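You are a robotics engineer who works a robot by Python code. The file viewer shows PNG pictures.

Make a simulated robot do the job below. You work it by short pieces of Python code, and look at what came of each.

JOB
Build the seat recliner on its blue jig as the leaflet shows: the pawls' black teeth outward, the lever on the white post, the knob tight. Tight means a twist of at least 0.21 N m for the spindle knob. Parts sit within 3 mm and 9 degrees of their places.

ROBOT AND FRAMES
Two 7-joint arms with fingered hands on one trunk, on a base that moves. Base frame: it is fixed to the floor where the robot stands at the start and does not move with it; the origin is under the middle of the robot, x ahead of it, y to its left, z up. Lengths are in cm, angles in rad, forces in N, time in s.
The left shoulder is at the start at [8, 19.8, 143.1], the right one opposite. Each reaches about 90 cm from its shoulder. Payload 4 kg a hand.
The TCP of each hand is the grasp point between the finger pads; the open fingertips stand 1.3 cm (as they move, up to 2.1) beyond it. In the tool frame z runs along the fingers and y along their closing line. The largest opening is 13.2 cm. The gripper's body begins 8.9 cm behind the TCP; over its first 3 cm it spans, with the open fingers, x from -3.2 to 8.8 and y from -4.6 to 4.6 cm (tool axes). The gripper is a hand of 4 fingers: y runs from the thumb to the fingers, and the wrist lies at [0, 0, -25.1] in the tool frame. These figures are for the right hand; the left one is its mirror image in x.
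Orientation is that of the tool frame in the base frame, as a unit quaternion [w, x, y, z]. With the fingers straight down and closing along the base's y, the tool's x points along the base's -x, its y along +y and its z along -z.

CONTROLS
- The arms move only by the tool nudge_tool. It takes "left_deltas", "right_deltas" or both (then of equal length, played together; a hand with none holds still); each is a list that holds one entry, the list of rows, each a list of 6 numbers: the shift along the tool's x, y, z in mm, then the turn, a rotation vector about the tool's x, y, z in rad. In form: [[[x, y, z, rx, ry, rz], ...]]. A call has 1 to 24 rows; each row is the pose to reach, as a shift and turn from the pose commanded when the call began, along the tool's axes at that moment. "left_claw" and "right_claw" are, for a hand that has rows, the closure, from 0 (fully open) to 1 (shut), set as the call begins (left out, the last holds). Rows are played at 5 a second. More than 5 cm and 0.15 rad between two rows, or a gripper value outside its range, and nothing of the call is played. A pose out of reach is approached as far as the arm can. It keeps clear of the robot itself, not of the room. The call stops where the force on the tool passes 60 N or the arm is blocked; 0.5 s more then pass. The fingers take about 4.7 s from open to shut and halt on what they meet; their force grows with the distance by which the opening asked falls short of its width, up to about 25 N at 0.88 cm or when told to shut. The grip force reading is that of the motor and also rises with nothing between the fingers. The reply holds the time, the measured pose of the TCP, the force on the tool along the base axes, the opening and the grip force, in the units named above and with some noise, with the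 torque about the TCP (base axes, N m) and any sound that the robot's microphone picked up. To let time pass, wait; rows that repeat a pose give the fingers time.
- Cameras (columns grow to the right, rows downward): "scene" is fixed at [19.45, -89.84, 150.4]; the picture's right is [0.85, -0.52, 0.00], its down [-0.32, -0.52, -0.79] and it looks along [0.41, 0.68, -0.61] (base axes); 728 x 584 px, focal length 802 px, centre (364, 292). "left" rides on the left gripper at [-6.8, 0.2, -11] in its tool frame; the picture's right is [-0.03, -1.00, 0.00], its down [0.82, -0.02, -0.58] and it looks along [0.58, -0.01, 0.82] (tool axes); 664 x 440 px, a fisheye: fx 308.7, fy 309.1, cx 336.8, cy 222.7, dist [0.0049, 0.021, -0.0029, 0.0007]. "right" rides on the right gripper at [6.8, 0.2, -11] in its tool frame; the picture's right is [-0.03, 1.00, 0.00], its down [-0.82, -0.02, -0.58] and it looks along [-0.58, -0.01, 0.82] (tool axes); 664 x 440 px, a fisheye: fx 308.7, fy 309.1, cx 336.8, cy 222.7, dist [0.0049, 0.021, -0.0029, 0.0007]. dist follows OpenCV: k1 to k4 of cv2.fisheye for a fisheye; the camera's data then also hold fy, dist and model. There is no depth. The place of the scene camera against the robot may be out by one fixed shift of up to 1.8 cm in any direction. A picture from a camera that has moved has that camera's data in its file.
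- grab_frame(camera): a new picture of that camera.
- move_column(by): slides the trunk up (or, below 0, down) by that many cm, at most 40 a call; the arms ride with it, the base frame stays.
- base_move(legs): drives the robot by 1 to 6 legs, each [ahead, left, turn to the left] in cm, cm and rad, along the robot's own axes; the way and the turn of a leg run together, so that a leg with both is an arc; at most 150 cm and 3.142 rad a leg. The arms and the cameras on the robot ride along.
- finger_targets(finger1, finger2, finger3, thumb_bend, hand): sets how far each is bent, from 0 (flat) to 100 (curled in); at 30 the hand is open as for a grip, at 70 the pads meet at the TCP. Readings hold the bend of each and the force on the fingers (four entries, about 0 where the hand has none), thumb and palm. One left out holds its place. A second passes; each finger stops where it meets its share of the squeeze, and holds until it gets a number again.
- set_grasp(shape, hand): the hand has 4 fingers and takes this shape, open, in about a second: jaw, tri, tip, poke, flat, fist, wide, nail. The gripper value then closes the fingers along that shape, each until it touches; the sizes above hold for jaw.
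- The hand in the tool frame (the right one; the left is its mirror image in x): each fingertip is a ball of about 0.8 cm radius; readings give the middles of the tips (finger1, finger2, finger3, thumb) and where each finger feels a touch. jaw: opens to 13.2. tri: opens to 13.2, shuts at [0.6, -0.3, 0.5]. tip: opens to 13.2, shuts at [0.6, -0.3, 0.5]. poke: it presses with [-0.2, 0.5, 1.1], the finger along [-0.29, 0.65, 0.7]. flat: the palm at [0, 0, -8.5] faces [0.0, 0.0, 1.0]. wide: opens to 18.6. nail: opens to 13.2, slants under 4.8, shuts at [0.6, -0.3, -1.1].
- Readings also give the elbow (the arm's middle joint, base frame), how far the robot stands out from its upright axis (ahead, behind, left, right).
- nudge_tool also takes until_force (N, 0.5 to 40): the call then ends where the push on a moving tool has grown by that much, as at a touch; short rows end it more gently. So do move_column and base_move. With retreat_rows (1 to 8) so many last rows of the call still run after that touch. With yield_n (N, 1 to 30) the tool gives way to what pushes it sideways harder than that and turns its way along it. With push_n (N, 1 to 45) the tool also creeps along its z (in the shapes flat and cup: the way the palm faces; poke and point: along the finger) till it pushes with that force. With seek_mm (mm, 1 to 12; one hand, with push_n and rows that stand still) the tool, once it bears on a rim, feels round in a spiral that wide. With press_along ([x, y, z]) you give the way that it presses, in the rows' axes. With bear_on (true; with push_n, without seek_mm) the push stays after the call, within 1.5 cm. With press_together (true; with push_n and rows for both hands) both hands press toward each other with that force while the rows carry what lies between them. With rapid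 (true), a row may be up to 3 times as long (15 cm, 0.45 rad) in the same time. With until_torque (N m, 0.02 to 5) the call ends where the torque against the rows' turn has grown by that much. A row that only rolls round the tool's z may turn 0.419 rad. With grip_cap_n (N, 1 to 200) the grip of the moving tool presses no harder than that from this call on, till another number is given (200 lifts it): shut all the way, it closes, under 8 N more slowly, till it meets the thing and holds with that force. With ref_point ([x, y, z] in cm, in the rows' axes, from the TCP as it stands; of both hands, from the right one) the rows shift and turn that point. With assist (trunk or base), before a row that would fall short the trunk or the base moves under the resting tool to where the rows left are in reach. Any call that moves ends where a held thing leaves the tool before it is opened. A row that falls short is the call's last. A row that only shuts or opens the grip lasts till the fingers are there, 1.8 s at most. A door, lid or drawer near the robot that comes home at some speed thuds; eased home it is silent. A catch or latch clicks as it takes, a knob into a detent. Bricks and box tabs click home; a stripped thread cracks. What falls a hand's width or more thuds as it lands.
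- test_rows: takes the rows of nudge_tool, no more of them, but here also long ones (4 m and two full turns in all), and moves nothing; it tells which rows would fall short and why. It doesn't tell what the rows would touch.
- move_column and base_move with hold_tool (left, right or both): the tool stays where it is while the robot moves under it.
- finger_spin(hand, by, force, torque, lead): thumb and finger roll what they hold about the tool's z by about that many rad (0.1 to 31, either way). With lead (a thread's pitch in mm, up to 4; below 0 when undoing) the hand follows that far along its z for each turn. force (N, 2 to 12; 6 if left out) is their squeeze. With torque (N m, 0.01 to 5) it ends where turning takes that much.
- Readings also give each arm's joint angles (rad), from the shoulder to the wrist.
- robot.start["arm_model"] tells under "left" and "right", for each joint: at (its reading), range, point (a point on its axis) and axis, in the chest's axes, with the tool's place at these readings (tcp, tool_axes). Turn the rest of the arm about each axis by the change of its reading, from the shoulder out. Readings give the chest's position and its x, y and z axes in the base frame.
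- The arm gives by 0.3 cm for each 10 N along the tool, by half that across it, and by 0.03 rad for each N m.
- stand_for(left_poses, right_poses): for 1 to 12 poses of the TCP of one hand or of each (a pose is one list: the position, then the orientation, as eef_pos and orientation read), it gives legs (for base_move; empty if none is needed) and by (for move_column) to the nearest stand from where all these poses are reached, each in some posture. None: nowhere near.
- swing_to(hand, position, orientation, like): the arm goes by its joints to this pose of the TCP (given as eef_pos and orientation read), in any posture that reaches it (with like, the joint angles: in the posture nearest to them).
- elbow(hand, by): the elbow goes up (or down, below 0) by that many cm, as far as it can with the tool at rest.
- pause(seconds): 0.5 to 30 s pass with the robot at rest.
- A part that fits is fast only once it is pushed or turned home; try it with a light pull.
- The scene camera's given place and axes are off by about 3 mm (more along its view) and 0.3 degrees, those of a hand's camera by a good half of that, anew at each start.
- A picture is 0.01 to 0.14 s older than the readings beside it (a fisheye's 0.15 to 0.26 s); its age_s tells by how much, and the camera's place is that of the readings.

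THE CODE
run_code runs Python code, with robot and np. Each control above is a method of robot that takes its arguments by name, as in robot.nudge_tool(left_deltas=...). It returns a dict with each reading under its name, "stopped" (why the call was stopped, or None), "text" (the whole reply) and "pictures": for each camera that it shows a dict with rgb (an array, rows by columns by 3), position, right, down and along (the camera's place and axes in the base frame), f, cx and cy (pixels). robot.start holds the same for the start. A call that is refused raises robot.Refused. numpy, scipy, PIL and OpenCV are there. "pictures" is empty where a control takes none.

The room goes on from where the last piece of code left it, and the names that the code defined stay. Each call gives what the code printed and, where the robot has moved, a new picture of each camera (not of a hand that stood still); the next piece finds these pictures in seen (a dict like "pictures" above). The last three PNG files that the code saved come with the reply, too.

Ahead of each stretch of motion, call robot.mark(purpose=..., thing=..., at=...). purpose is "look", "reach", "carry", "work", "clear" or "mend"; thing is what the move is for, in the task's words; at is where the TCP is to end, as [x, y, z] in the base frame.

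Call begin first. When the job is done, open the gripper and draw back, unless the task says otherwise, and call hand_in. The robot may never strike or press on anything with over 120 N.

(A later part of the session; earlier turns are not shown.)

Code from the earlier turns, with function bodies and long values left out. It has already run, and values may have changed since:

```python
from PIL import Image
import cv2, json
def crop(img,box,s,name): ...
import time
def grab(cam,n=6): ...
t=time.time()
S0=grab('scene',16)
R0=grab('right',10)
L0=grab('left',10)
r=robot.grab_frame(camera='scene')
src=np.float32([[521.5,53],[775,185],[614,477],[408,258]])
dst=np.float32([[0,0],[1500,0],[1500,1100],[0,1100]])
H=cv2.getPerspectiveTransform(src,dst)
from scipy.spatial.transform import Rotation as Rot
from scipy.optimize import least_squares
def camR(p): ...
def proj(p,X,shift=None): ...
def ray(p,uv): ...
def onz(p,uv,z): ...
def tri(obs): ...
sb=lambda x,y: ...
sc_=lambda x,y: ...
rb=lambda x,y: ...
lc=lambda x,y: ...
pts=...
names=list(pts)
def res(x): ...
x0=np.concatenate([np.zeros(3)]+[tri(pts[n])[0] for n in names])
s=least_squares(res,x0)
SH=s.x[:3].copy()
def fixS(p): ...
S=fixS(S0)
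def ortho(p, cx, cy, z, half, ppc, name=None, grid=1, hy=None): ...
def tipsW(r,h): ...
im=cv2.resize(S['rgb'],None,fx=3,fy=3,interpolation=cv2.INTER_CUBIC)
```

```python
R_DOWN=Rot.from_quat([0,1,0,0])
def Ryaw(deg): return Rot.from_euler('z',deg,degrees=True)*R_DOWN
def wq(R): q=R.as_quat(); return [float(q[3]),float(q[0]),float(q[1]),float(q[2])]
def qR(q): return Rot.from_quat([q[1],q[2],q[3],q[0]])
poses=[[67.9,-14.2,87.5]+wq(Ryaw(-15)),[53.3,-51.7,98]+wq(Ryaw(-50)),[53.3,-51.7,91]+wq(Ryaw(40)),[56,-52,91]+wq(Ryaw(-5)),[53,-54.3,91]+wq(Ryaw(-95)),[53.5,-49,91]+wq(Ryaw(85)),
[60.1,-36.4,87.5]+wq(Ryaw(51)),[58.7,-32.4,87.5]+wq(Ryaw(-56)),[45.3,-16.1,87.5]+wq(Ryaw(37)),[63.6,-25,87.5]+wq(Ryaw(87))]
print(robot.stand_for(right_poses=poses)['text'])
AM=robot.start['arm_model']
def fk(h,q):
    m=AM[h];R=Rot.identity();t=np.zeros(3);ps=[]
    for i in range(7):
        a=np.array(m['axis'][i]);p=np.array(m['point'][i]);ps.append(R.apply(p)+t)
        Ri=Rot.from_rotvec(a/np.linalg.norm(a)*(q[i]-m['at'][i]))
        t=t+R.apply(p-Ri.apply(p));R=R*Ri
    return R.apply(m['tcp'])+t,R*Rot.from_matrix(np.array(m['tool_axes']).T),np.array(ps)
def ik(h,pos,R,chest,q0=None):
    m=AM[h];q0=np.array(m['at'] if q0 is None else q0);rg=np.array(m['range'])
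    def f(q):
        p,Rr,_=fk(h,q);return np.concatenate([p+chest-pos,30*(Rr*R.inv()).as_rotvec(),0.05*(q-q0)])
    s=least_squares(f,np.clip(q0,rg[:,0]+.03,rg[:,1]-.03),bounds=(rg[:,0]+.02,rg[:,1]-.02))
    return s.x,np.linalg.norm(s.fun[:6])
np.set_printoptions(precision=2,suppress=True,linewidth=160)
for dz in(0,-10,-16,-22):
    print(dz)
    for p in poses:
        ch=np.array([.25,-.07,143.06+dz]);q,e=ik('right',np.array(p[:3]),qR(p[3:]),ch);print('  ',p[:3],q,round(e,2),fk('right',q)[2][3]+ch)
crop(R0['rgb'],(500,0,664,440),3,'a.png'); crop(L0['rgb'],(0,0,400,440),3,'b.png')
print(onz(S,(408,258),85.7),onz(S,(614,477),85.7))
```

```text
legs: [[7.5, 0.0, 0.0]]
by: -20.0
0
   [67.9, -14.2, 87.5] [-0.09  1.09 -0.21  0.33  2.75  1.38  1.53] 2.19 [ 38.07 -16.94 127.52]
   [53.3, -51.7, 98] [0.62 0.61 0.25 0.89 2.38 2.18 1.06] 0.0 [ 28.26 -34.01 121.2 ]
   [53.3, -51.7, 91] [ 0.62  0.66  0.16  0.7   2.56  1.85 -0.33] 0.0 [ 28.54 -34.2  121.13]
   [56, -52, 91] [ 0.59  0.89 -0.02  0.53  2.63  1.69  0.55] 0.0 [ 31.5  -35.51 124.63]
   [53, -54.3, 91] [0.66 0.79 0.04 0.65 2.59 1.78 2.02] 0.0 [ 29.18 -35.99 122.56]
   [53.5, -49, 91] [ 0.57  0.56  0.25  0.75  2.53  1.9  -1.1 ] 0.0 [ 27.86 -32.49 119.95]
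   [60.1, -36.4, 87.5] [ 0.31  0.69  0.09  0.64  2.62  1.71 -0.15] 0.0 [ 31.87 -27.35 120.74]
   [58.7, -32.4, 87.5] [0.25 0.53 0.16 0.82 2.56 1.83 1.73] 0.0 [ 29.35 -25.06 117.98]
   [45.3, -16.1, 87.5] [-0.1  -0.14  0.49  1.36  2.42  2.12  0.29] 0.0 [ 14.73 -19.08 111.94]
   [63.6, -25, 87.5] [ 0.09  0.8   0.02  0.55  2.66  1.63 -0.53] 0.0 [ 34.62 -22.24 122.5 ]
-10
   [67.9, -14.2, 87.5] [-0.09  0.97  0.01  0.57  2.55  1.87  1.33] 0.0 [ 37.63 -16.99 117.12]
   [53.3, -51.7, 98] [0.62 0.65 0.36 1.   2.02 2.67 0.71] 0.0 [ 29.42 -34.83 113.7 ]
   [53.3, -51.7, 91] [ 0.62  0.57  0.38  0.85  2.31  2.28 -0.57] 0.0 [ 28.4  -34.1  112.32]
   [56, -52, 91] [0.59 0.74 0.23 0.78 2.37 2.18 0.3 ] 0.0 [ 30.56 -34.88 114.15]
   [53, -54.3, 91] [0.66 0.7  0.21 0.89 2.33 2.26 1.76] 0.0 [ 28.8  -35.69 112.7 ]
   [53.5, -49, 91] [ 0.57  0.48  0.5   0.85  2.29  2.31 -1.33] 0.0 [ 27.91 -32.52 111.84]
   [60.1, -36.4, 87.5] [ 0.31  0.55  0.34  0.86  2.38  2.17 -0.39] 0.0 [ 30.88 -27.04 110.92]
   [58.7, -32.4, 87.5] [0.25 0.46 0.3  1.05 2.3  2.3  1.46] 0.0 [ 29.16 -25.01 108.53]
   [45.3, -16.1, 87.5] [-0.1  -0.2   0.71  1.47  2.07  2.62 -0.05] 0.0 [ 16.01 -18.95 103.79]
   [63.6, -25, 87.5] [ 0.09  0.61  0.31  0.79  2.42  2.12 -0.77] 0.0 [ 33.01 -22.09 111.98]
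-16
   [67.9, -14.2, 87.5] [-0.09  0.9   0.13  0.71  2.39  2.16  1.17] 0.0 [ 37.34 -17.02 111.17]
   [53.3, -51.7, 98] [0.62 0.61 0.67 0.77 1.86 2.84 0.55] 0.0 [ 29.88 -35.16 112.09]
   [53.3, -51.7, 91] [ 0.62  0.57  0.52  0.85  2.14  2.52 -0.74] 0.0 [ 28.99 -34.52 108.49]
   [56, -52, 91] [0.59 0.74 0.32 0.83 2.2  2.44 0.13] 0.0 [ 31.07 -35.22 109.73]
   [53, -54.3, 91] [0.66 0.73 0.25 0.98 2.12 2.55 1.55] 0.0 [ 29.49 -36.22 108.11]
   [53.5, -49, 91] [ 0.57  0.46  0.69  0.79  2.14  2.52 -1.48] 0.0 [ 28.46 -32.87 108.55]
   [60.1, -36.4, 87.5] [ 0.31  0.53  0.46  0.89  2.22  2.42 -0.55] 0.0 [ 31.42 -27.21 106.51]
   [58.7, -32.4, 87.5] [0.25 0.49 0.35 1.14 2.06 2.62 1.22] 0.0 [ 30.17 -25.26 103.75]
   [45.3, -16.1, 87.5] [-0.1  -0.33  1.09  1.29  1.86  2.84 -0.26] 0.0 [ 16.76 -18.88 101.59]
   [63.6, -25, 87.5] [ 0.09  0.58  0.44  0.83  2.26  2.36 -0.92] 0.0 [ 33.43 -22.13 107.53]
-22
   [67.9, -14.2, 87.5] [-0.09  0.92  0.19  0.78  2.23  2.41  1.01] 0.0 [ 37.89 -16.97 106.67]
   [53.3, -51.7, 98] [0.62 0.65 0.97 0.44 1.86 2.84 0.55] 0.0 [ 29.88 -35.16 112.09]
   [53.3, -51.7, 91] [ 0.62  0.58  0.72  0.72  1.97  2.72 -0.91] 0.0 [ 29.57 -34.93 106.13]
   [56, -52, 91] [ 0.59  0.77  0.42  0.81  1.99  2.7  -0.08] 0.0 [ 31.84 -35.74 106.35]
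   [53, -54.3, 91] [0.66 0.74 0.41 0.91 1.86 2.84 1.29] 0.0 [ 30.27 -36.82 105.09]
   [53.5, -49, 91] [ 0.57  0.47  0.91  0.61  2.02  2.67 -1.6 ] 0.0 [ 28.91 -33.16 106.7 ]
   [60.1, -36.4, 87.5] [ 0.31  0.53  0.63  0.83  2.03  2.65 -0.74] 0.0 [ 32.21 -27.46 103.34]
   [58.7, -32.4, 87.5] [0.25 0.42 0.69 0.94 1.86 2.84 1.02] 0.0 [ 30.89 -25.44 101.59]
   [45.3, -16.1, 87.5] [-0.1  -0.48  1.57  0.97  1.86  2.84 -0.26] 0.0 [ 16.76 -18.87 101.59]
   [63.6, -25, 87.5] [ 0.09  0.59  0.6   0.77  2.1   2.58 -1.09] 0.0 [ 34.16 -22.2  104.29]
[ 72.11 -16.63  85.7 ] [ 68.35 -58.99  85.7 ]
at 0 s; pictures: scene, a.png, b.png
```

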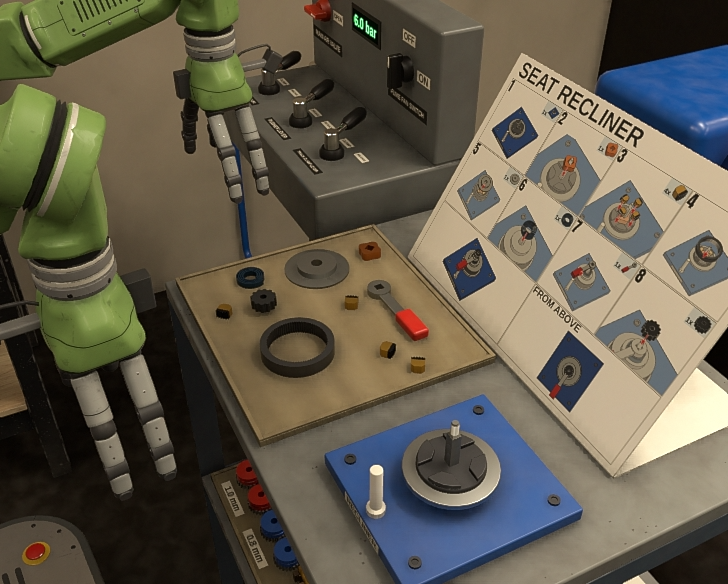

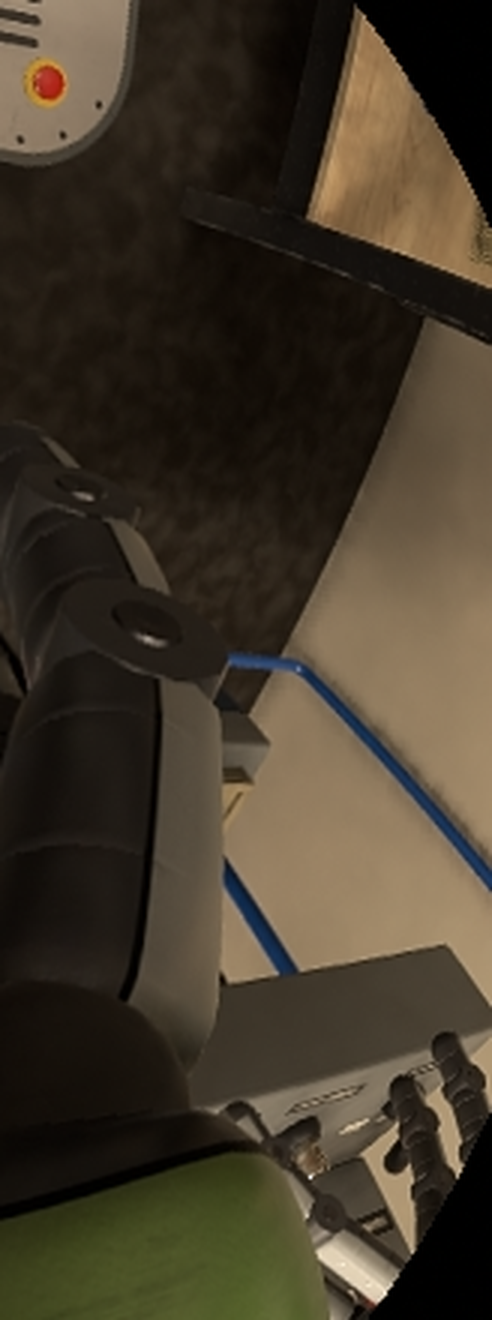

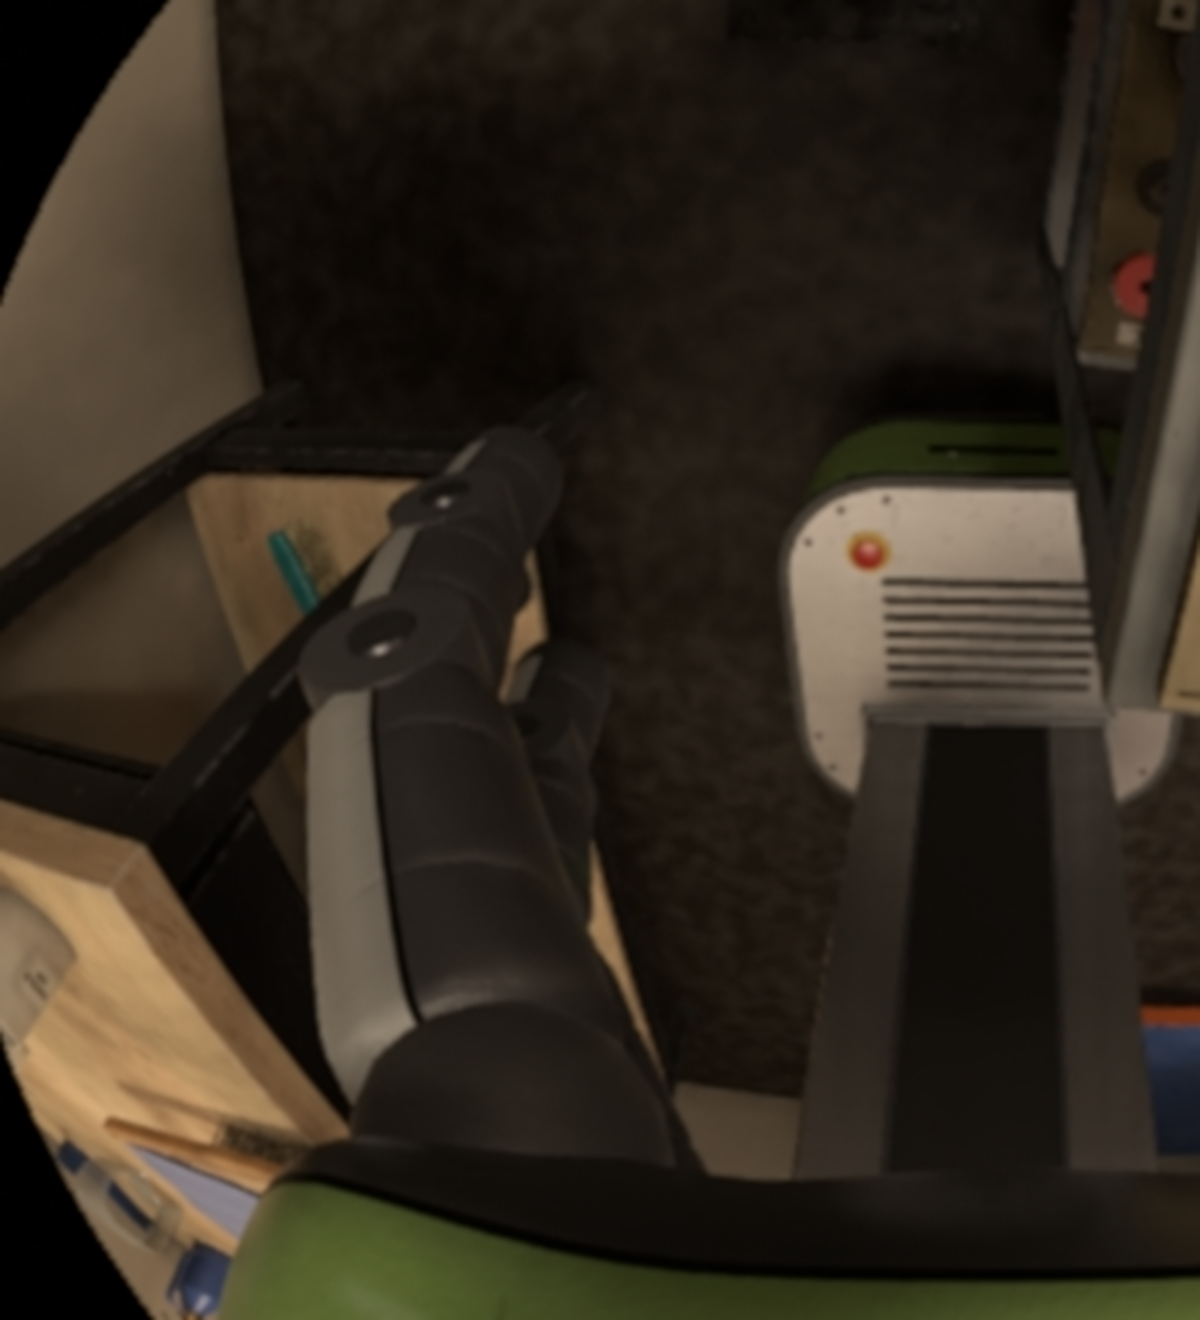

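```python
for uv in[(270,88),(300,119),(332,152)]: print(tri([(S,uv),(R0,(604,386))]))
for i in range(4):
    r=robot.grab_frame(camera='right');print(r.keys(),r['pictures']['right']['position'],np.round(r['pictures']['right']['along'],4).tolist())
print(onz(L0,(47,282),85),onz(L0,(195,130),0))
def path_rows(p0,R0_,wps,step=3.0,rstep=0.13,blend=2.0,ease=True,nmin=1):
    """wps: list of (pos,Rot or None). corners rounded; turn spread between the points that give one."""
    P=[np.array(p0,float)]+[np.array(w[0],float) for w in wps]
    Rs=[R0_]+[w[1] for w in wps]
    L=np.concatenate([[0],np.cumsum([np.linalg.norm(P[i+1]-P[i])+1e-6 for i in range(len(P)-1)])])
    ks=[i for i,r in enumerate(Rs) if r is not None]
    def pos(s):
        for i in range(1,len(P)-1):
            b=min(blend,(L[i]-L[i-1])*.5,(L[i+1]-L[i])*.5)
            if abs(s-L[i])<b:
                a=P[i]+(P[i-1]-P[i])*b/(L[i]-L[i-1]);c=P[i]+(P[i+1]-P[i])*b/(L[i+1]-L[i]);t=(s-L[i]+b)/(2*b)
                return (1-t)**2*a+2*t*(1-t)*P[i]+t*t*c
        return np.array([np.interp(s,L,[p[k] for p in P]) for k in range(3)])
    def rot(s):
        for a,b in zip(ks[:-1],ks[1:]):
            if s<=L[b]+1e-9:
                t=(s-L[a])/(L[b]-L[a]);return Rs[a]*Rot.from_rotvec((Rs[a].inv()*Rs[b]).as_rotvec()*t)
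        return Rs[ks[-1]]
    ss=np.linspace(0,L[-1],300);pp=np.array([pos(s) for s in ss]);rr=[rot(s) for s in ss]
    c=np.concatenate([[0],np.cumsum([max(np.linalg.norm(pp[i+1]-pp[i])/step,(rr[i].inv()*rr[i+1]).magnitude()/rstep)+1e-9 for i in range(299)])])
    n=max(nmin,int(np.ceil(c[-1]-1e-6)))
    w=np.ones(n)
    if ease and n>=2: w=np.array([.35,.7]+[1]*max(0,int(np.ceil(c[-1]-2.1)))+[.7,.35])
    u=np.cumsum(w)/w.sum()*c[-1]
    rows=[]
    for s in np.interp(u,c,ss):
        rows.append([float(v) for v in np.concatenate([R0_.inv().apply(pos(s)-P[0])*10,(R0_.inv()*rot(s)).as_rotvec()])])
    return rows
last=robot.start
def cur(h='right'): return np.array(last[h+'_eef_pos'],float),qR(last[h+'_orientation'])
def yawtilt(R):
    M=(R*R_DOWN.inv()).as_euler('ZYX',degrees=True);return M
def show(r,h='right'):
    global last
    if h+'_eef_pos' in r: last=r
    print('stopped:',r['stopped'],'| t',r.get('time_s'))
    print(' pos',r[h+'_eef_pos'],'ypr',yawtilt(qR(r[h+'_orientation'])),'F',r[h+'_force'],'M',r[h+'_moment'])
    print(' w',r[h+'_width'],'gf',r[h+'_gripper_force'],'bend',r[h+'_bend'],'ff',r[h+'_finger forces'],'\n tips',r[h+'_fingertips'],'\n q',r[h+'_joint angles'],'elbow',r[h+'_elbow'],'chest',r['chest position'])
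    for l in r['text'].split('\n'):
        k=l.split(':')[0]
        if k not in robot.start: print('  >',l)
    return r
def go(wps,claw=None,step=3.0,rstep=0.13,blend=2.0,ease=True,nmin=1,test=False,**kw):
    p,R=cur();rows=path_rows(p,R,wps,step,rstep,blend,ease,nmin)
    if test: print(len(rows),robot.test_rows(right_deltas=[rows])['text']);return
    if claw is not None: kw['right_claw']=claw
    return show(robot.nudge_tool(right_deltas=[rows],**kw))
pl,Rl=cur('left');pr,Rr=cur()
rl=path_rows(pl,Rl,[([42,20,99],Ryaw(0))],nmin=11,step=2.3);rr=path_rows(pr,Rr,[([57,-24,106],Ryaw(-5))],step=3.2)
print(len(rl),len(rr));print(robot.test_rows(left_deltas=[rl])['text']);print(robot.test_rows(right_deltas=[rr])['text'])
```

```text
(array([68.58, 14.12, 97.51]), [array([ 8.8, 15.1]), array([10.8,  5.7])])
(array([71.99, 14.92, 94.26]), [array([-2.8, -3.2]), array([-2.8, -0.8])])
(array([73.03, 11.99, 92.24]), [array([-19.6, -18.9]), array([-19.1,  -3.3])])
dict_keys(['stopped', 'text', 'taken', 'pictures']) [ 19.67 -37.32 109.47] [0.5764, -0.0138, -0.817]
dict_keys(['stopped', 'text', 'taken', 'pictures']) [ 19.67 -37.32 109.47] [0.5764, -0.0138, -0.817]
dict_keys(['stopped', 'text', 'taken', 'pictures']) [ 19.67 -37.32 109.47] [0.5764, -0.0138, -0.817]
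dict_keys(['stopped', 'text', 'taken', 'pictures']) [ 19.67 -37.32 109.47] [0.5764, -0.0138, -0.817]
[28.46 48.71 85.  ] [25.1  53.72  0.  ]
13 13
every row is in reach
left fingertips at the last pose, as now bent (base frame): [[43.8, 27.5, 98.5], [40.2, 27.5, 98.5], [40.2, 12.7, 98.5], [43.8, 12.7, 98.5]]
every row is in reach
right fingertips at the last pose, as now bent (base frame): [[55.7, -16.2, 105.7], [59.3, -16.6, 105.7], [58.0, -31.3, 105.7], [54.4, -31.0, 105.7]]
at 0 s; pictures: scene
```

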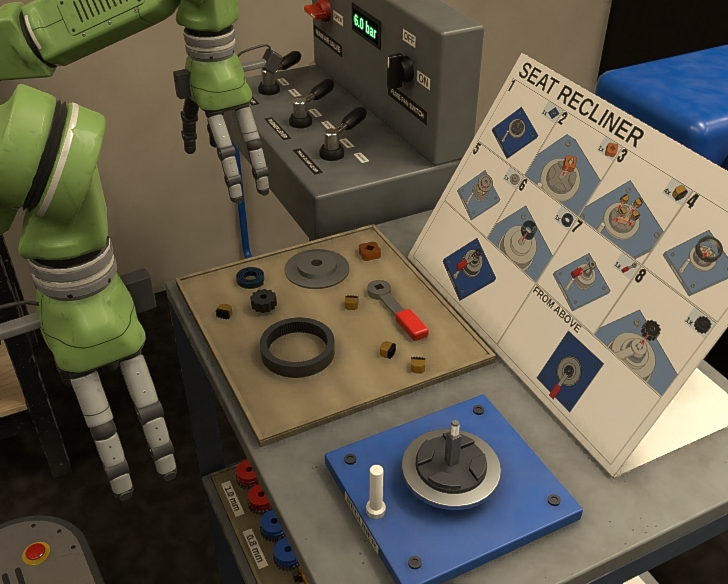

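```python
print(onz(S,(314,197),92.5))
rr=path_rows(pr,Rr,[([57,-22,105],Ryaw(-5))],step=3.3);rl=path_rows(pl,Rl,[([42,20,99],Ryaw(0))],step=2.3)
print(len(rl),len(rr))
assert len(rl)==len(rr)
robot.mark(purpose='reach',thing='cam',at=[57,-22,96])
r=show(robot.nudge_tool(left_deltas=[rl],right_deltas=[rr]))
V={}
def snap(name,n=4,scene=True):
    p=grab('right',n);del p['all'];p['tcp'],p['R']=cur();p['tips']=np.array(last['right_fingertips']);V[name]=p
    if scene:
        q=fixS(grab('scene',2));del q['all'];V[name+'_s']=q
    return p
snap('v1')
r=show(robot.move_column(by=-9))
snap('v2')
r=show(robot.set_grasp(shape='tip',hand='right'))
snap('v3')
print(r['text'])
```

```text
[63.64 -5.74 92.5 ]
13 13
stopped: None | t 3.7
 pos [56.9, -21.87, 104.93] ypr [-4.93 -0.23 -0.1 ] F [-0.1, 0.3, 0.3] M [0.01, -0.02, -0.01]
 w 13.2 gf 0.1 bend [30.0, 30.0, 30.0, 30.0] ff [0.0, 0.0, 0.0, 0.0, 0.0, 0.0] 
 tips [[1.74, 7.41, 0.46], [-1.82, 7.44, 0.51], [-1.85, -7.44, 0.54], [1.82, -7.44, 0.52]] 
 q [0.042, 0.155, 0.909, 0.904, 2.1, 2.573, 0.574] elbow [27.17, -20.48, 121.47] chest [0.3, 0.07, 143.29]
  > left joints allow a turn about the tool's z of: [0.698, -5.76]
  > right joints allow a turn about the tool's z of: [2.618, -3.84]
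stopped: None | t 5.4
 pos [56.79, -21.84, 96.0] ypr [-4.93 -0.23 -0.1 ] F [0.3, 1.0, -0.6] M [0.01, 0.01, -0.03]
 w 13.2 gf 0.0 bend [30.0, 30.0, 30.0, 30.0] ff [0.0, 0.0, 0.1, 0.0, 0.1, 0.0] 
 tips [[1.74, 7.41, 0.46], [-1.82, 7.44, 0.51], [-1.85, -7.44, 0.54], [1.82, -7.44, 0.52]] 
 q [0.044, 0.152, 0.918, 0.897, 2.098, 2.573, 0.571] elbow [26.79, -20.7, 112.97] chest [0.19, -0.0, 134.31]
stopped: None | t 6.3
 pos [56.98, -21.82, 95.99] ypr [-4.93 -0.23 -0.1 ] F [0.1, -0.2, 0.2] M [-0.02, 0.02, 0.02]
 w 13.2 gf 0.1 bend [30.0, 30.0, 30.0, 30.0] ff [0.0, 0.0, 0.0, 0.0, 0.1, 0.1] 
 tips [[1.74, 7.41, 0.46], [-1.82, 7.44, 0.51], [-1.85, -7.44, 0.54], [1.82, -7.44, 0.52]] 
 q [0.044, 0.155, 0.915, 0.897, 2.1, 2.571, 0.574] elbow [26.79, -20.7, 112.97] chest [0.2, -0.0, 134.31]
time_s: 6.3
left_eef_pos: [41.9, 20.13, 89.88]
left_orientation: [-0.001, 0.0, 1.0, 0.0]
left_force: [-0.1, -0.1, 0.6]
left_moment: [-0.01, -0.01, -0.01]
left_width: 13.18
left_gripper_force: 0.1
left_shape: jaw
left_bend: [30.0, 30.0, 30.0, 30.0]
left_finger forces: [0.1, 0.0, 0.0, 0.0, 0.0, 0.0]
left_fingertips: [[-1.79, 7.43, 0.46], [1.76, 7.44, 0.49], [1.76, -7.33, 0.51], [-1.77, -7.37, 0.58]]
left_joint angles: [0.01, -0.461, 0.997, 1.438, 2.08, 2.595, -2.641]
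left_elbow: [12.2, 19.71, 106.83]
right_eef_pos: [56.98, -21.82, 95.99]
right_orientation: [0.002, 0.043, 0.999, -0.001]
right_force: [0.1, -0.2, 0.2]
right_moment: [-0.02, 0.02, 0.02]
right_width: 13.2
right_gripper_force: 0.1
right_shape: tip
right_bend: [30.0, 30.0, 30.0, 30.0]
right_finger forces: [0.0, 0.0, 0.0, 0.0, 0.1, 0.1]
right_fingertips: [[1.74, 7.41, 0.46], [-1.82, 7.44, 0.51], [-1.85, -7.44, 0.54], [1.82, -7.44, 0.52]]
right_joint angles: [0.044, 0.155, 0.915, 0.897, 2.1, 2.571, 0.574]
right_elbow: [26.79, -20.7, 112.97]
trunk travel left (down, up): [-75.0, 9.0]
robot x, y, heading: [-0.17, 0.02, 0.002]
stands out: [62.7, 27.5, 28.4, 30.4]
chest position: [0.2, -0.0, 134.31]
chest axes: [[1.0, 0.0, -0.0021], [0.0, 1.0, 0.0001], [0.0021, -0.0001, 1.0]]
at 6 s; pictures: scene, right, left
```

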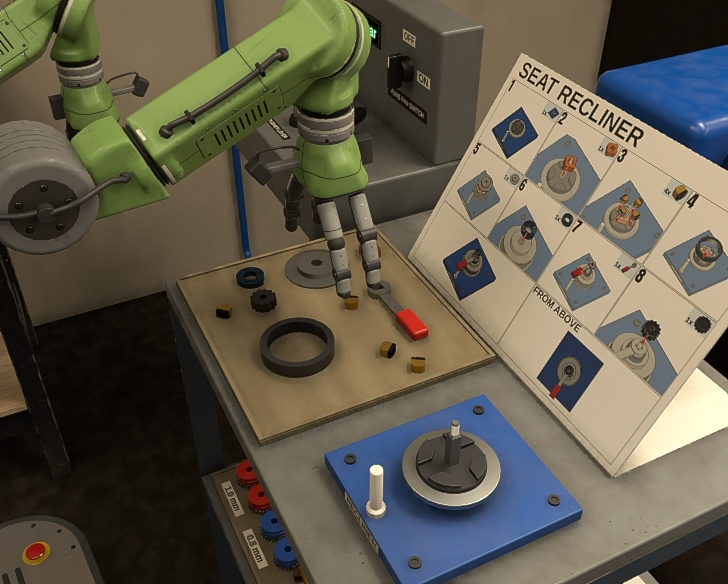

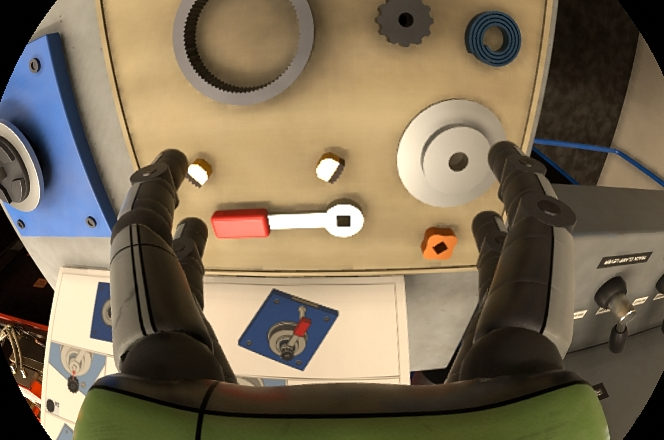

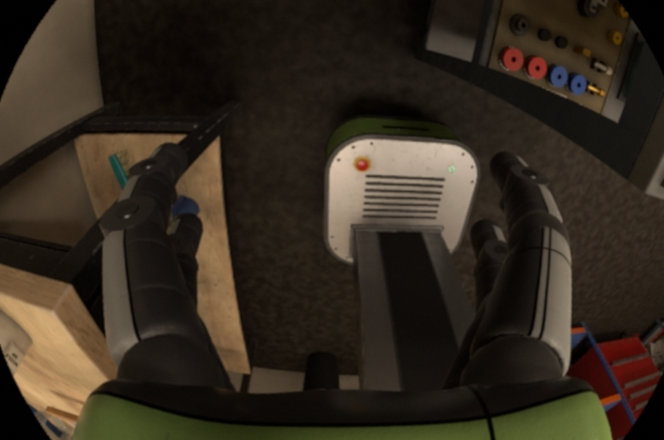

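```python
for k in('v1','v2','v3'):
    p=V[k];print(k,p['position'],np.round(camR(p),4).tolist(),p['R'].inv().apply(p['position']-p['tcp']), np.round(p['R'].inv().apply(camR(p)),4).tolist())
print(R0['position'],Rr.inv().apply(R0['position']-pr),np.round(Rr.inv().apply(camR(R0)),4).tolist())
ortho(V['v3'],57,-23,87.7,15,40,'a.png',grid=2,hy=17)
ortho(V['v1'],57,-23,87.7,15,40,'b.png',grid=2,hy=17)
crop(V['v1']['rgb'],(0,0,664,440),2,'c.png')
```

```text
v1 [ 50.1  -20.98 115.7 ] [[0.1125, 0.9936, -0.0014], [0.8096, -0.0909, 0.58], [0.5761, -0.0664, -0.8146]] [  6.81   0.28 -10.8 ] [[-0.0267, 0.9996, -0.0003], [-0.8168, -0.0221, -0.5766], [-0.5763, -0.0152, 0.817]]
v2 [ 49.98 -20.92 106.97] [[0.1104, 0.9939, -0.0013], [0.8088, -0.0891, 0.5813], [0.5777, -0.0653, -0.8137]] [  6.82   0.31 -11.  ] [[-0.0246, 0.9997, -0.0004], [-0.8158, -0.0203, -0.5779], [-0.5778, -0.0139, 0.8161]]
v3 [ 50.09 -20.88 106.79] [[0.1102, 0.9939, -0.0014], [0.8092, -0.0889, 0.5808], [0.5771, -0.0652, -0.814]] [  6.9    0.32 -10.83] [[-0.0244, 0.9997, -0.0003], [-0.8162, -0.0201, -0.5774], [-0.5772, -0.0139, 0.8164]]
[ 19.67 -37.32 109.47] [  6.83   0.29 -10.85] [[-0.0232, 0.9997, -0.0008], [-0.8156, -0.0195, -0.5782], [-0.5781, -0.0126, 0.8158]]
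at 6 s; pictures: a.png, b.png, c.png
```

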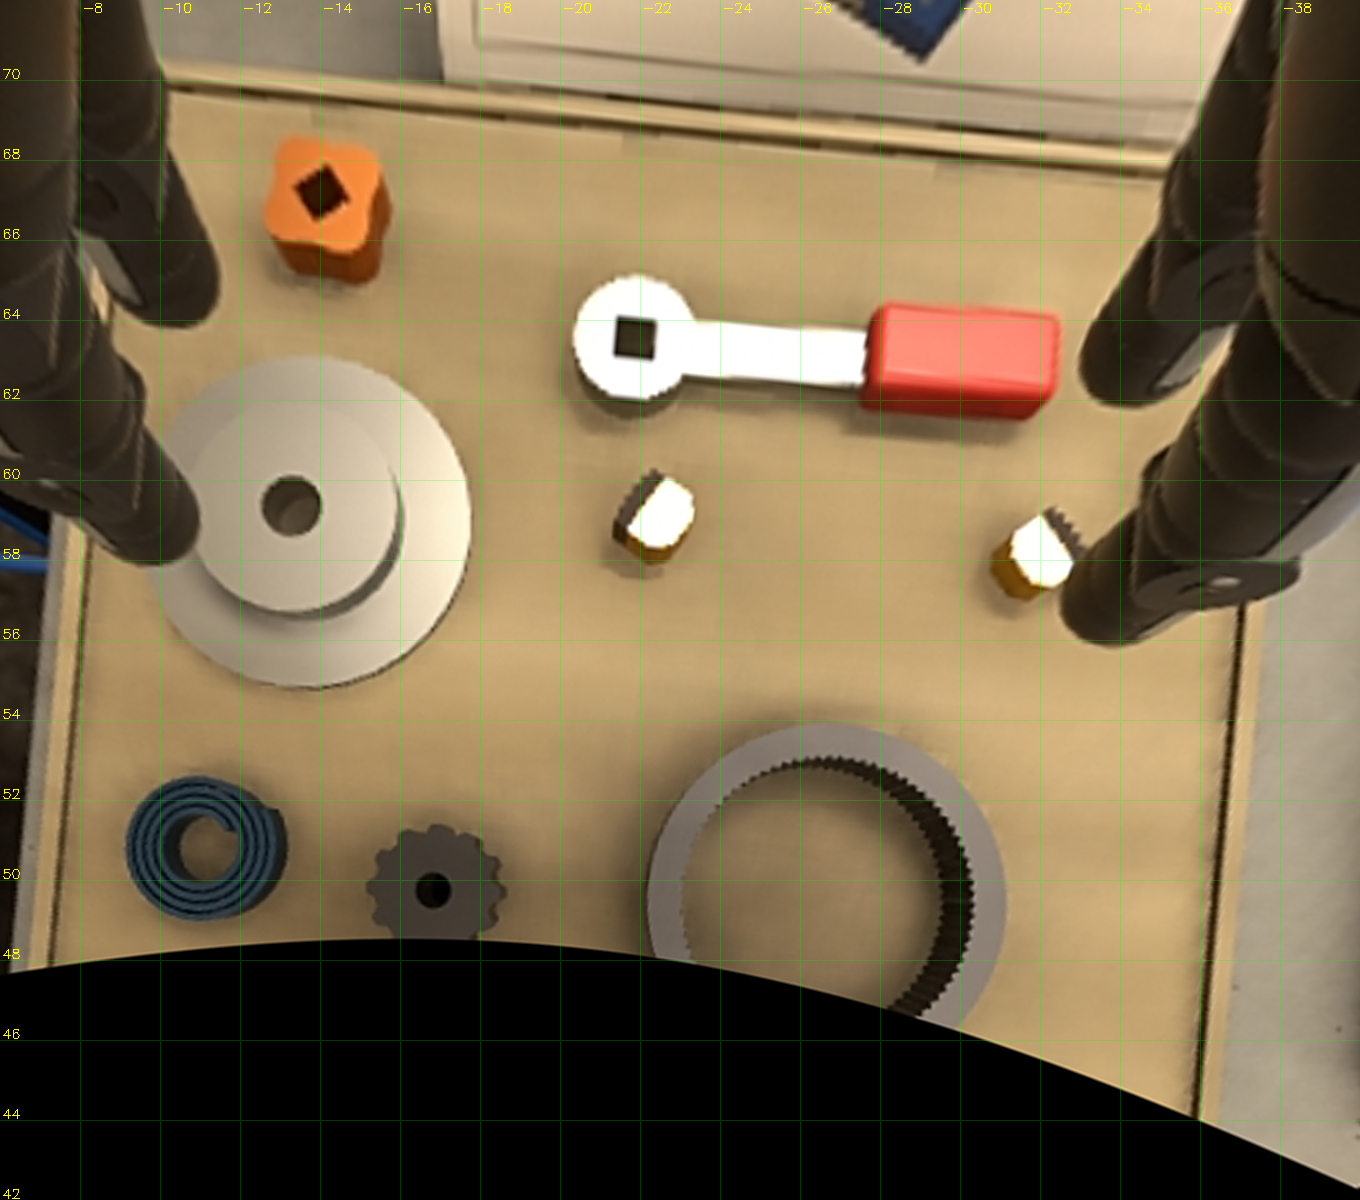

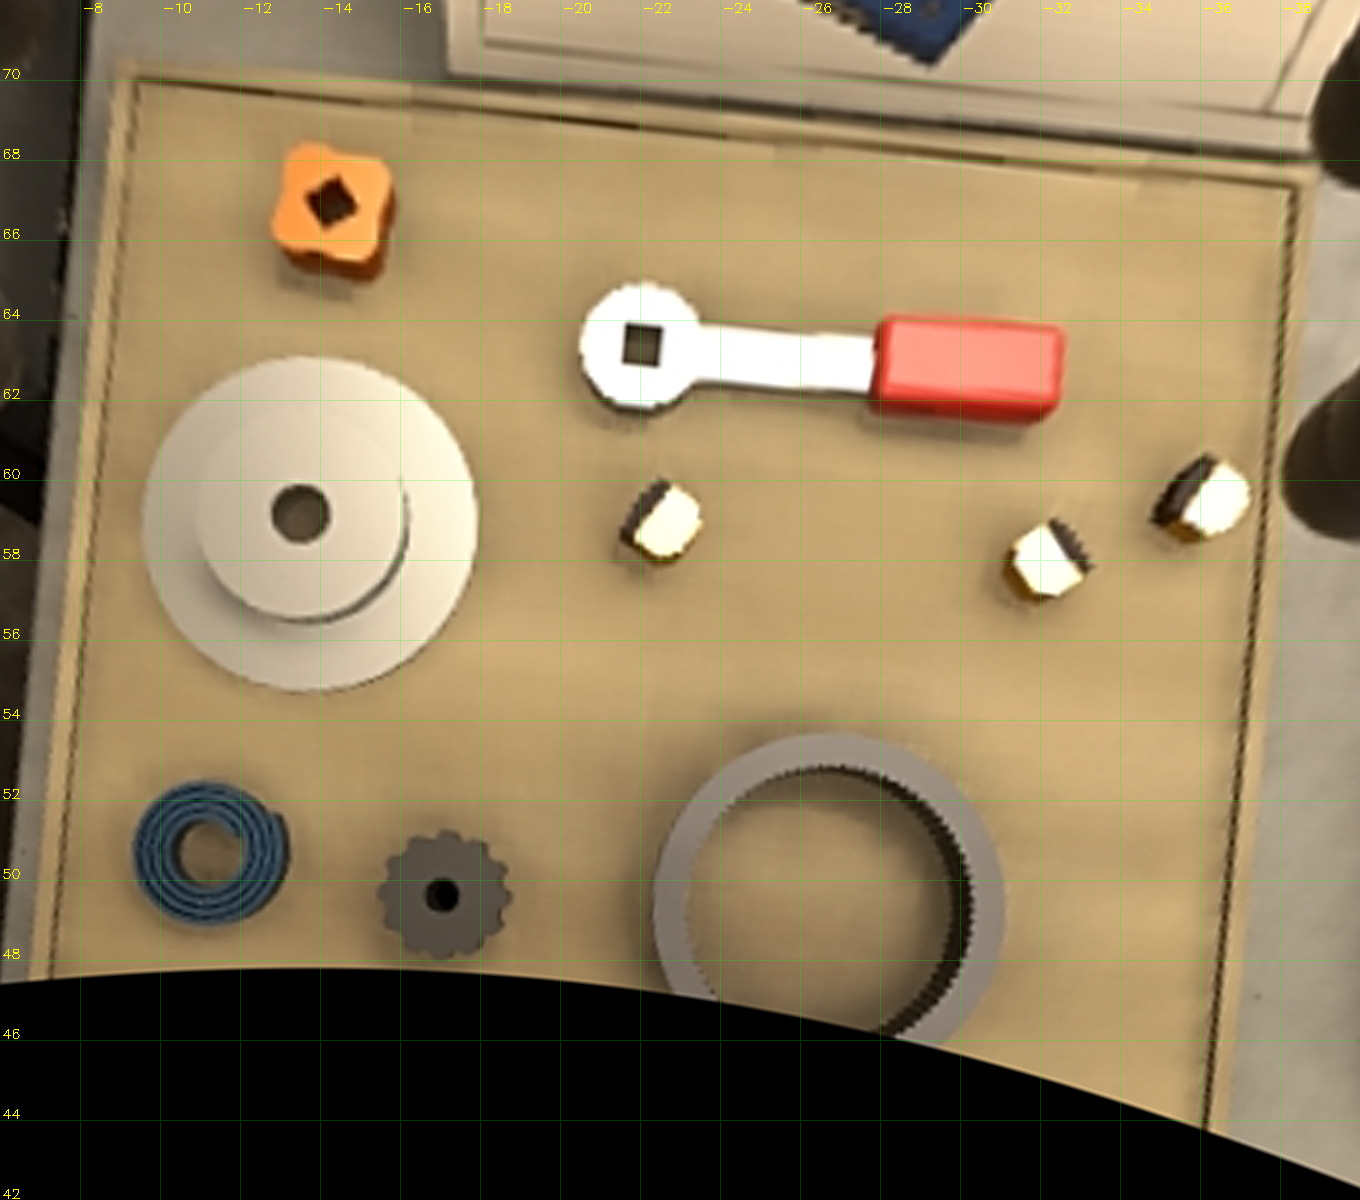

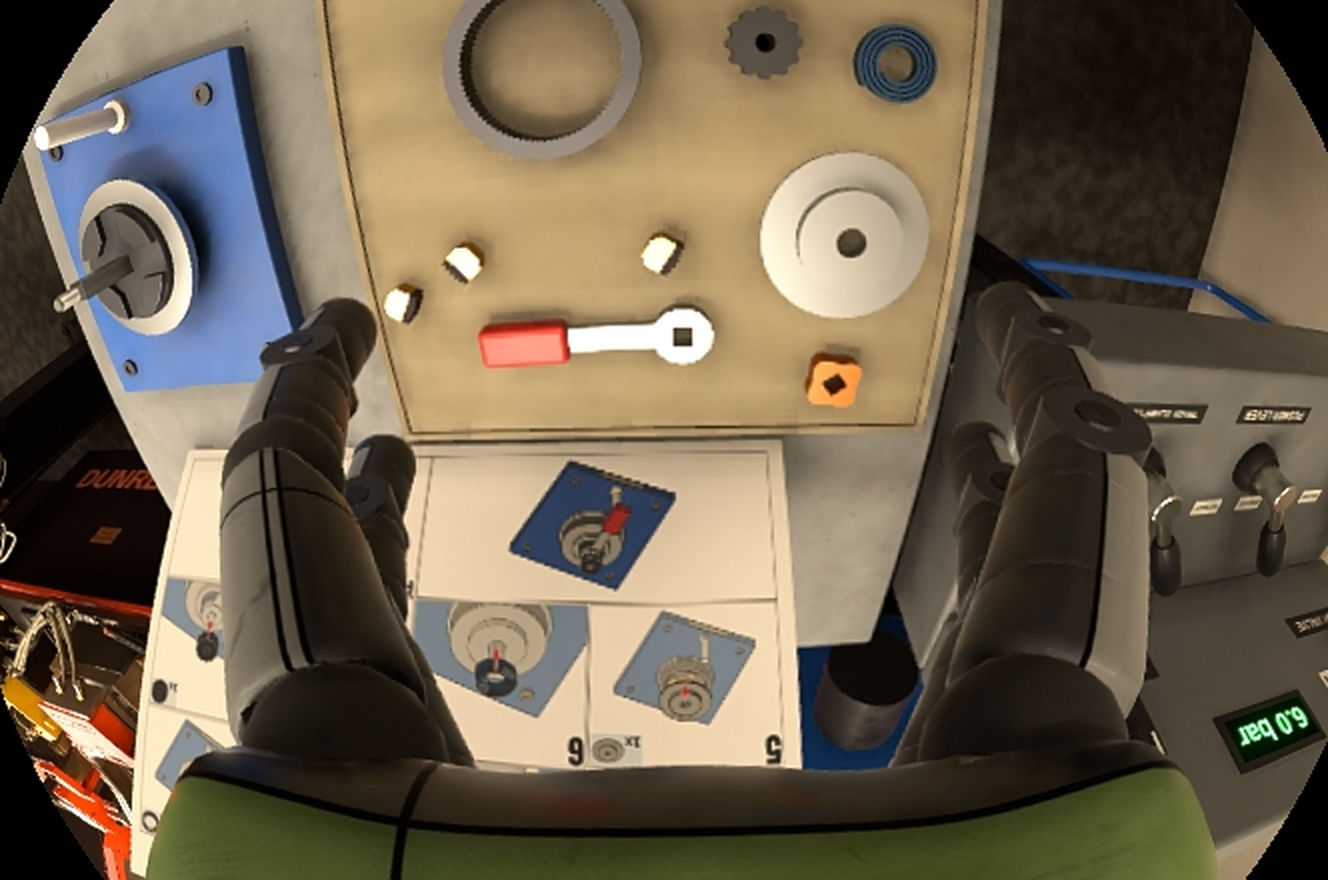

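```python
def cropg(img,box,s,name=None,g=10):
    x0,y0,x1,y1=box
    im=np.array(Image.fromarray(img).crop(box).resize((int((x1-x0)*s),int((y1-y0)*s)),Image.BICUBIC))
    if g:
        for x in range((x0//g+1)*g,x1,g):
            cv2.line(im,(int((x-x0)*s),0),(int((x-x0)*s),6),(0,255,0),1)
            if x%(2*g)==0: cv2.putText(im,str(x),(int((x-x0)*s)-12,18),0,.4,(0,255,0),1)
        for y in range((y0//g+1)*g,y1,g):
            cv2.line(im,(0,int((y-y0)*s)),(6,int((y-y0)*s)),(0,255,0),1)
            if y%(2*g)==0: cv2.putText(im,str(y),(8,int((y-y0)*s)+4),0,.4,(0,255,0),1)
    if name: Image.fromarray(im).save(name)
    return im
gam=lambda im,g=.6:(255*(im/255.)**g).astype(np.uint8)
cropg(gam(V['v1']['rgb']),(420,100,664,400),4,'a.png');cropg(gam(V['v3']['rgb']),(420,140,664,440),4,'b.png');cropg(gam(S['rgb']),(220,0,500,260),4,'c.png')
```

```text
at 6 s; pictures: a.png, b.png, c.png
```

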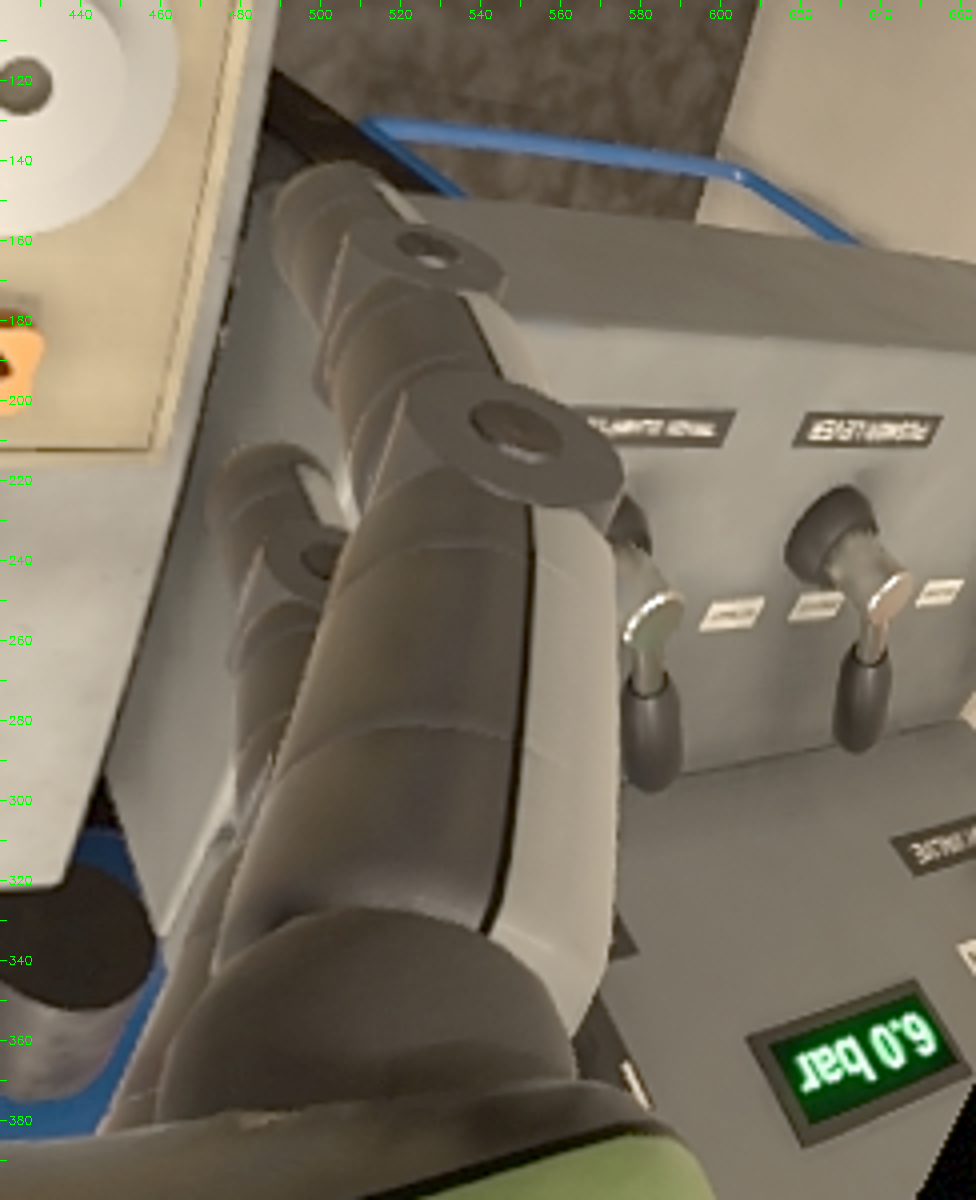

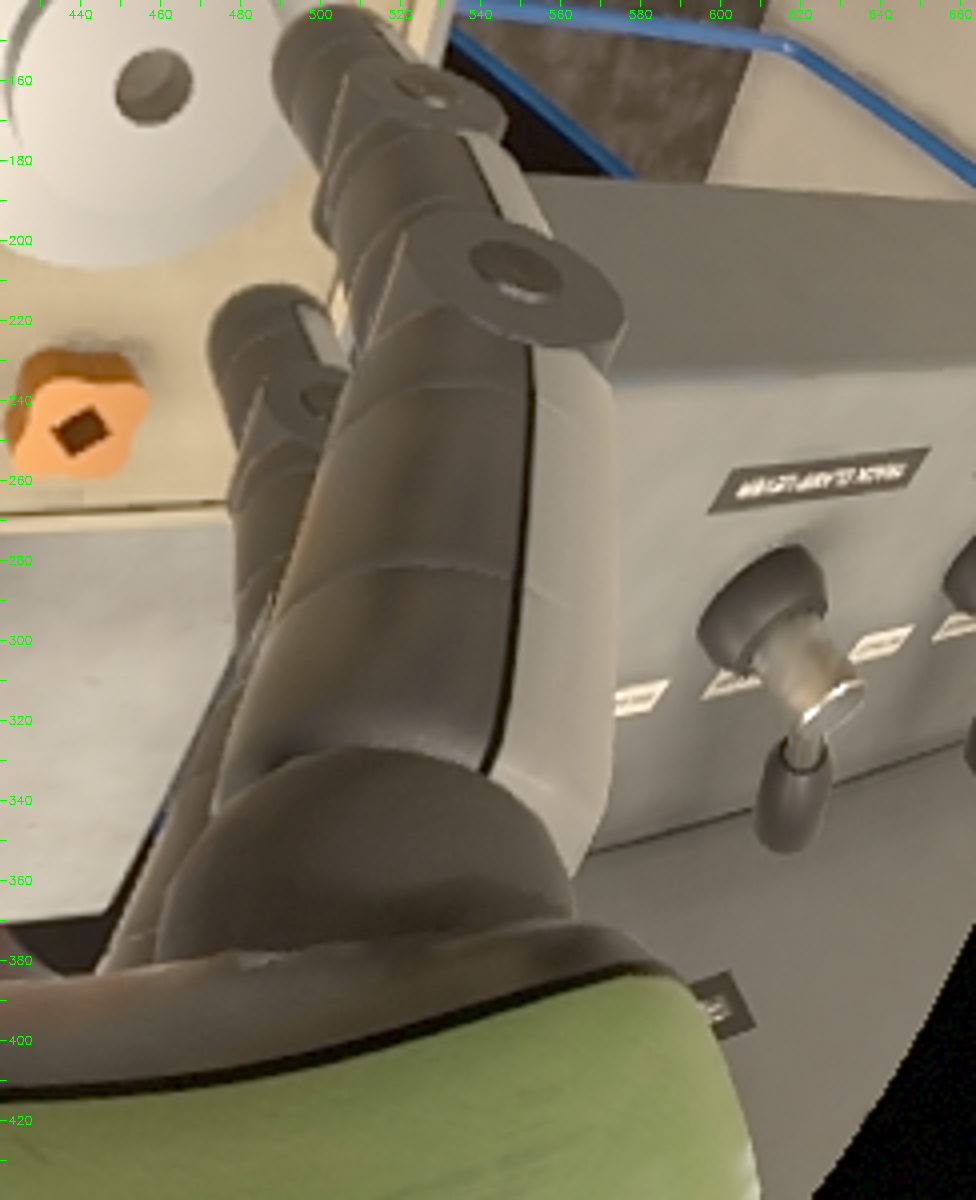

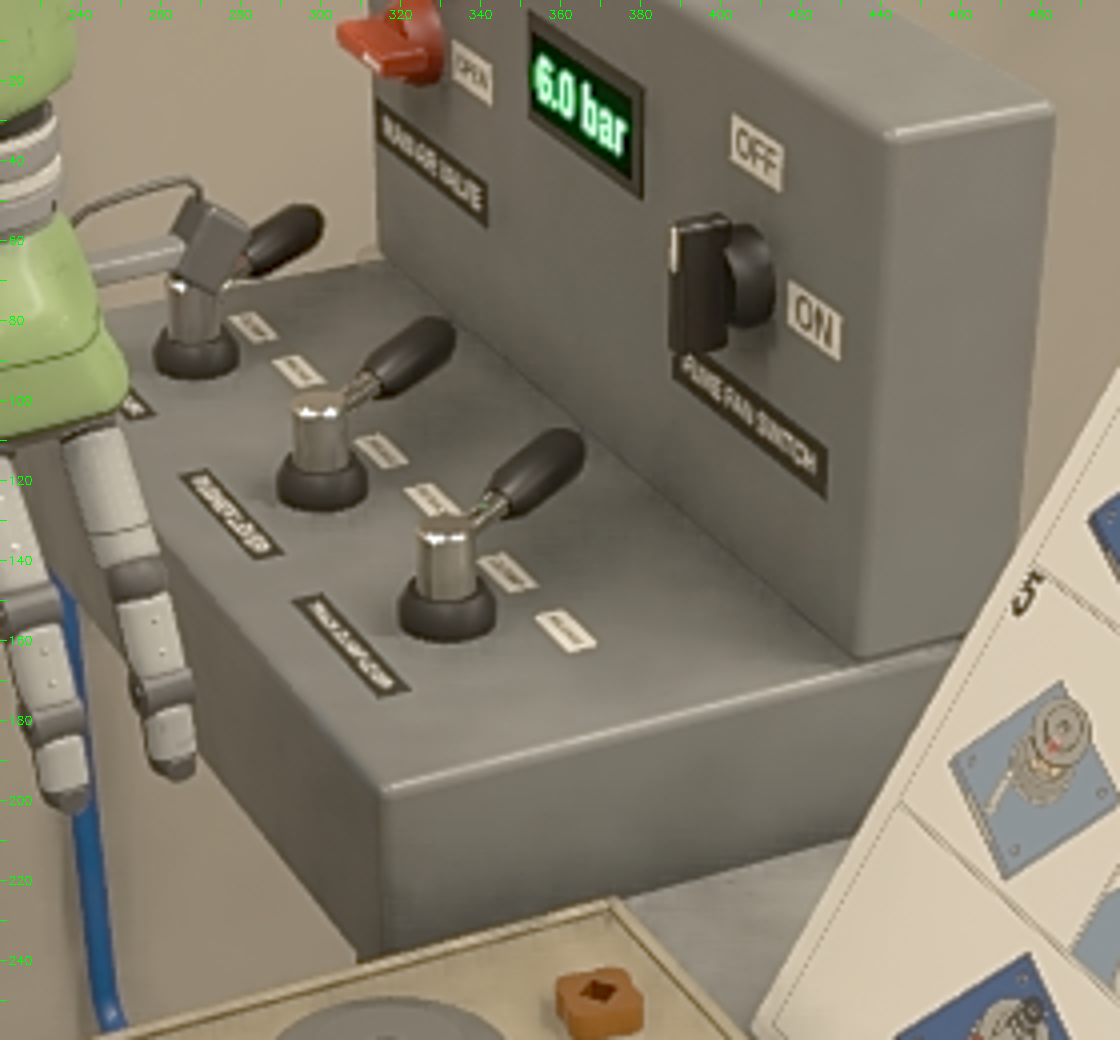

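```python
a=tri([(S,(278,128)),(V['v1'],(637,208))]);b=tri([(S,(308,161)),(V['v3'],(624.5,260))]);print(a,b)
zb=(a[0][2]+b[0][2])/2;print(onz(S,(316,198),zb),onz(S,(434,166),zb))
v3=V['v3'];v1=V['v1'];v2=V['v2']
def tile(ims,name,cols=3):
    h=max(i.shape[0] for i in ims);w=max(i.shape[1] for i in ims);rows=(len(ims)+cols-1)//cols
    out=np.zeros((rows*h,min(cols,len(ims))*w,3),np.uint8)
    for k,i in enumerate(ims): out[(k//cols)*h:(k//cols)*h+i.shape[0],(k%cols)*w:(k%cols)*w+i.shape[1]]=i
    Image.fromarray(out).save(name)
tile([ortho(p,67,-14.2,87.8,2.6,85) for p in(v3,v1,S)]+[ortho(p,59,-22.5,87.8,2,110) for p in(v3,v1,S)],'a.png')
tile([ortho(p,58.2,-32.2,87.8,2,110) for p in(v3,v1,S)]+[ortho(p,63.4,-22,87.8,2.6,85) for p in(v3,v1,S)],'b.png')
```

```text
(array([65.5 ,  8.93, 96.39]), [array([-1.6, -0.7]), array([-2.,  1.])]) (array([68.39,  5.05, 91.67]), [array([-0.5,  0.8]), array([0.2, 1.3])])
[62.55 -8.4  94.03] [81.1  -9.4  94.03]
at 6 s; pictures: a.png, b.png
```

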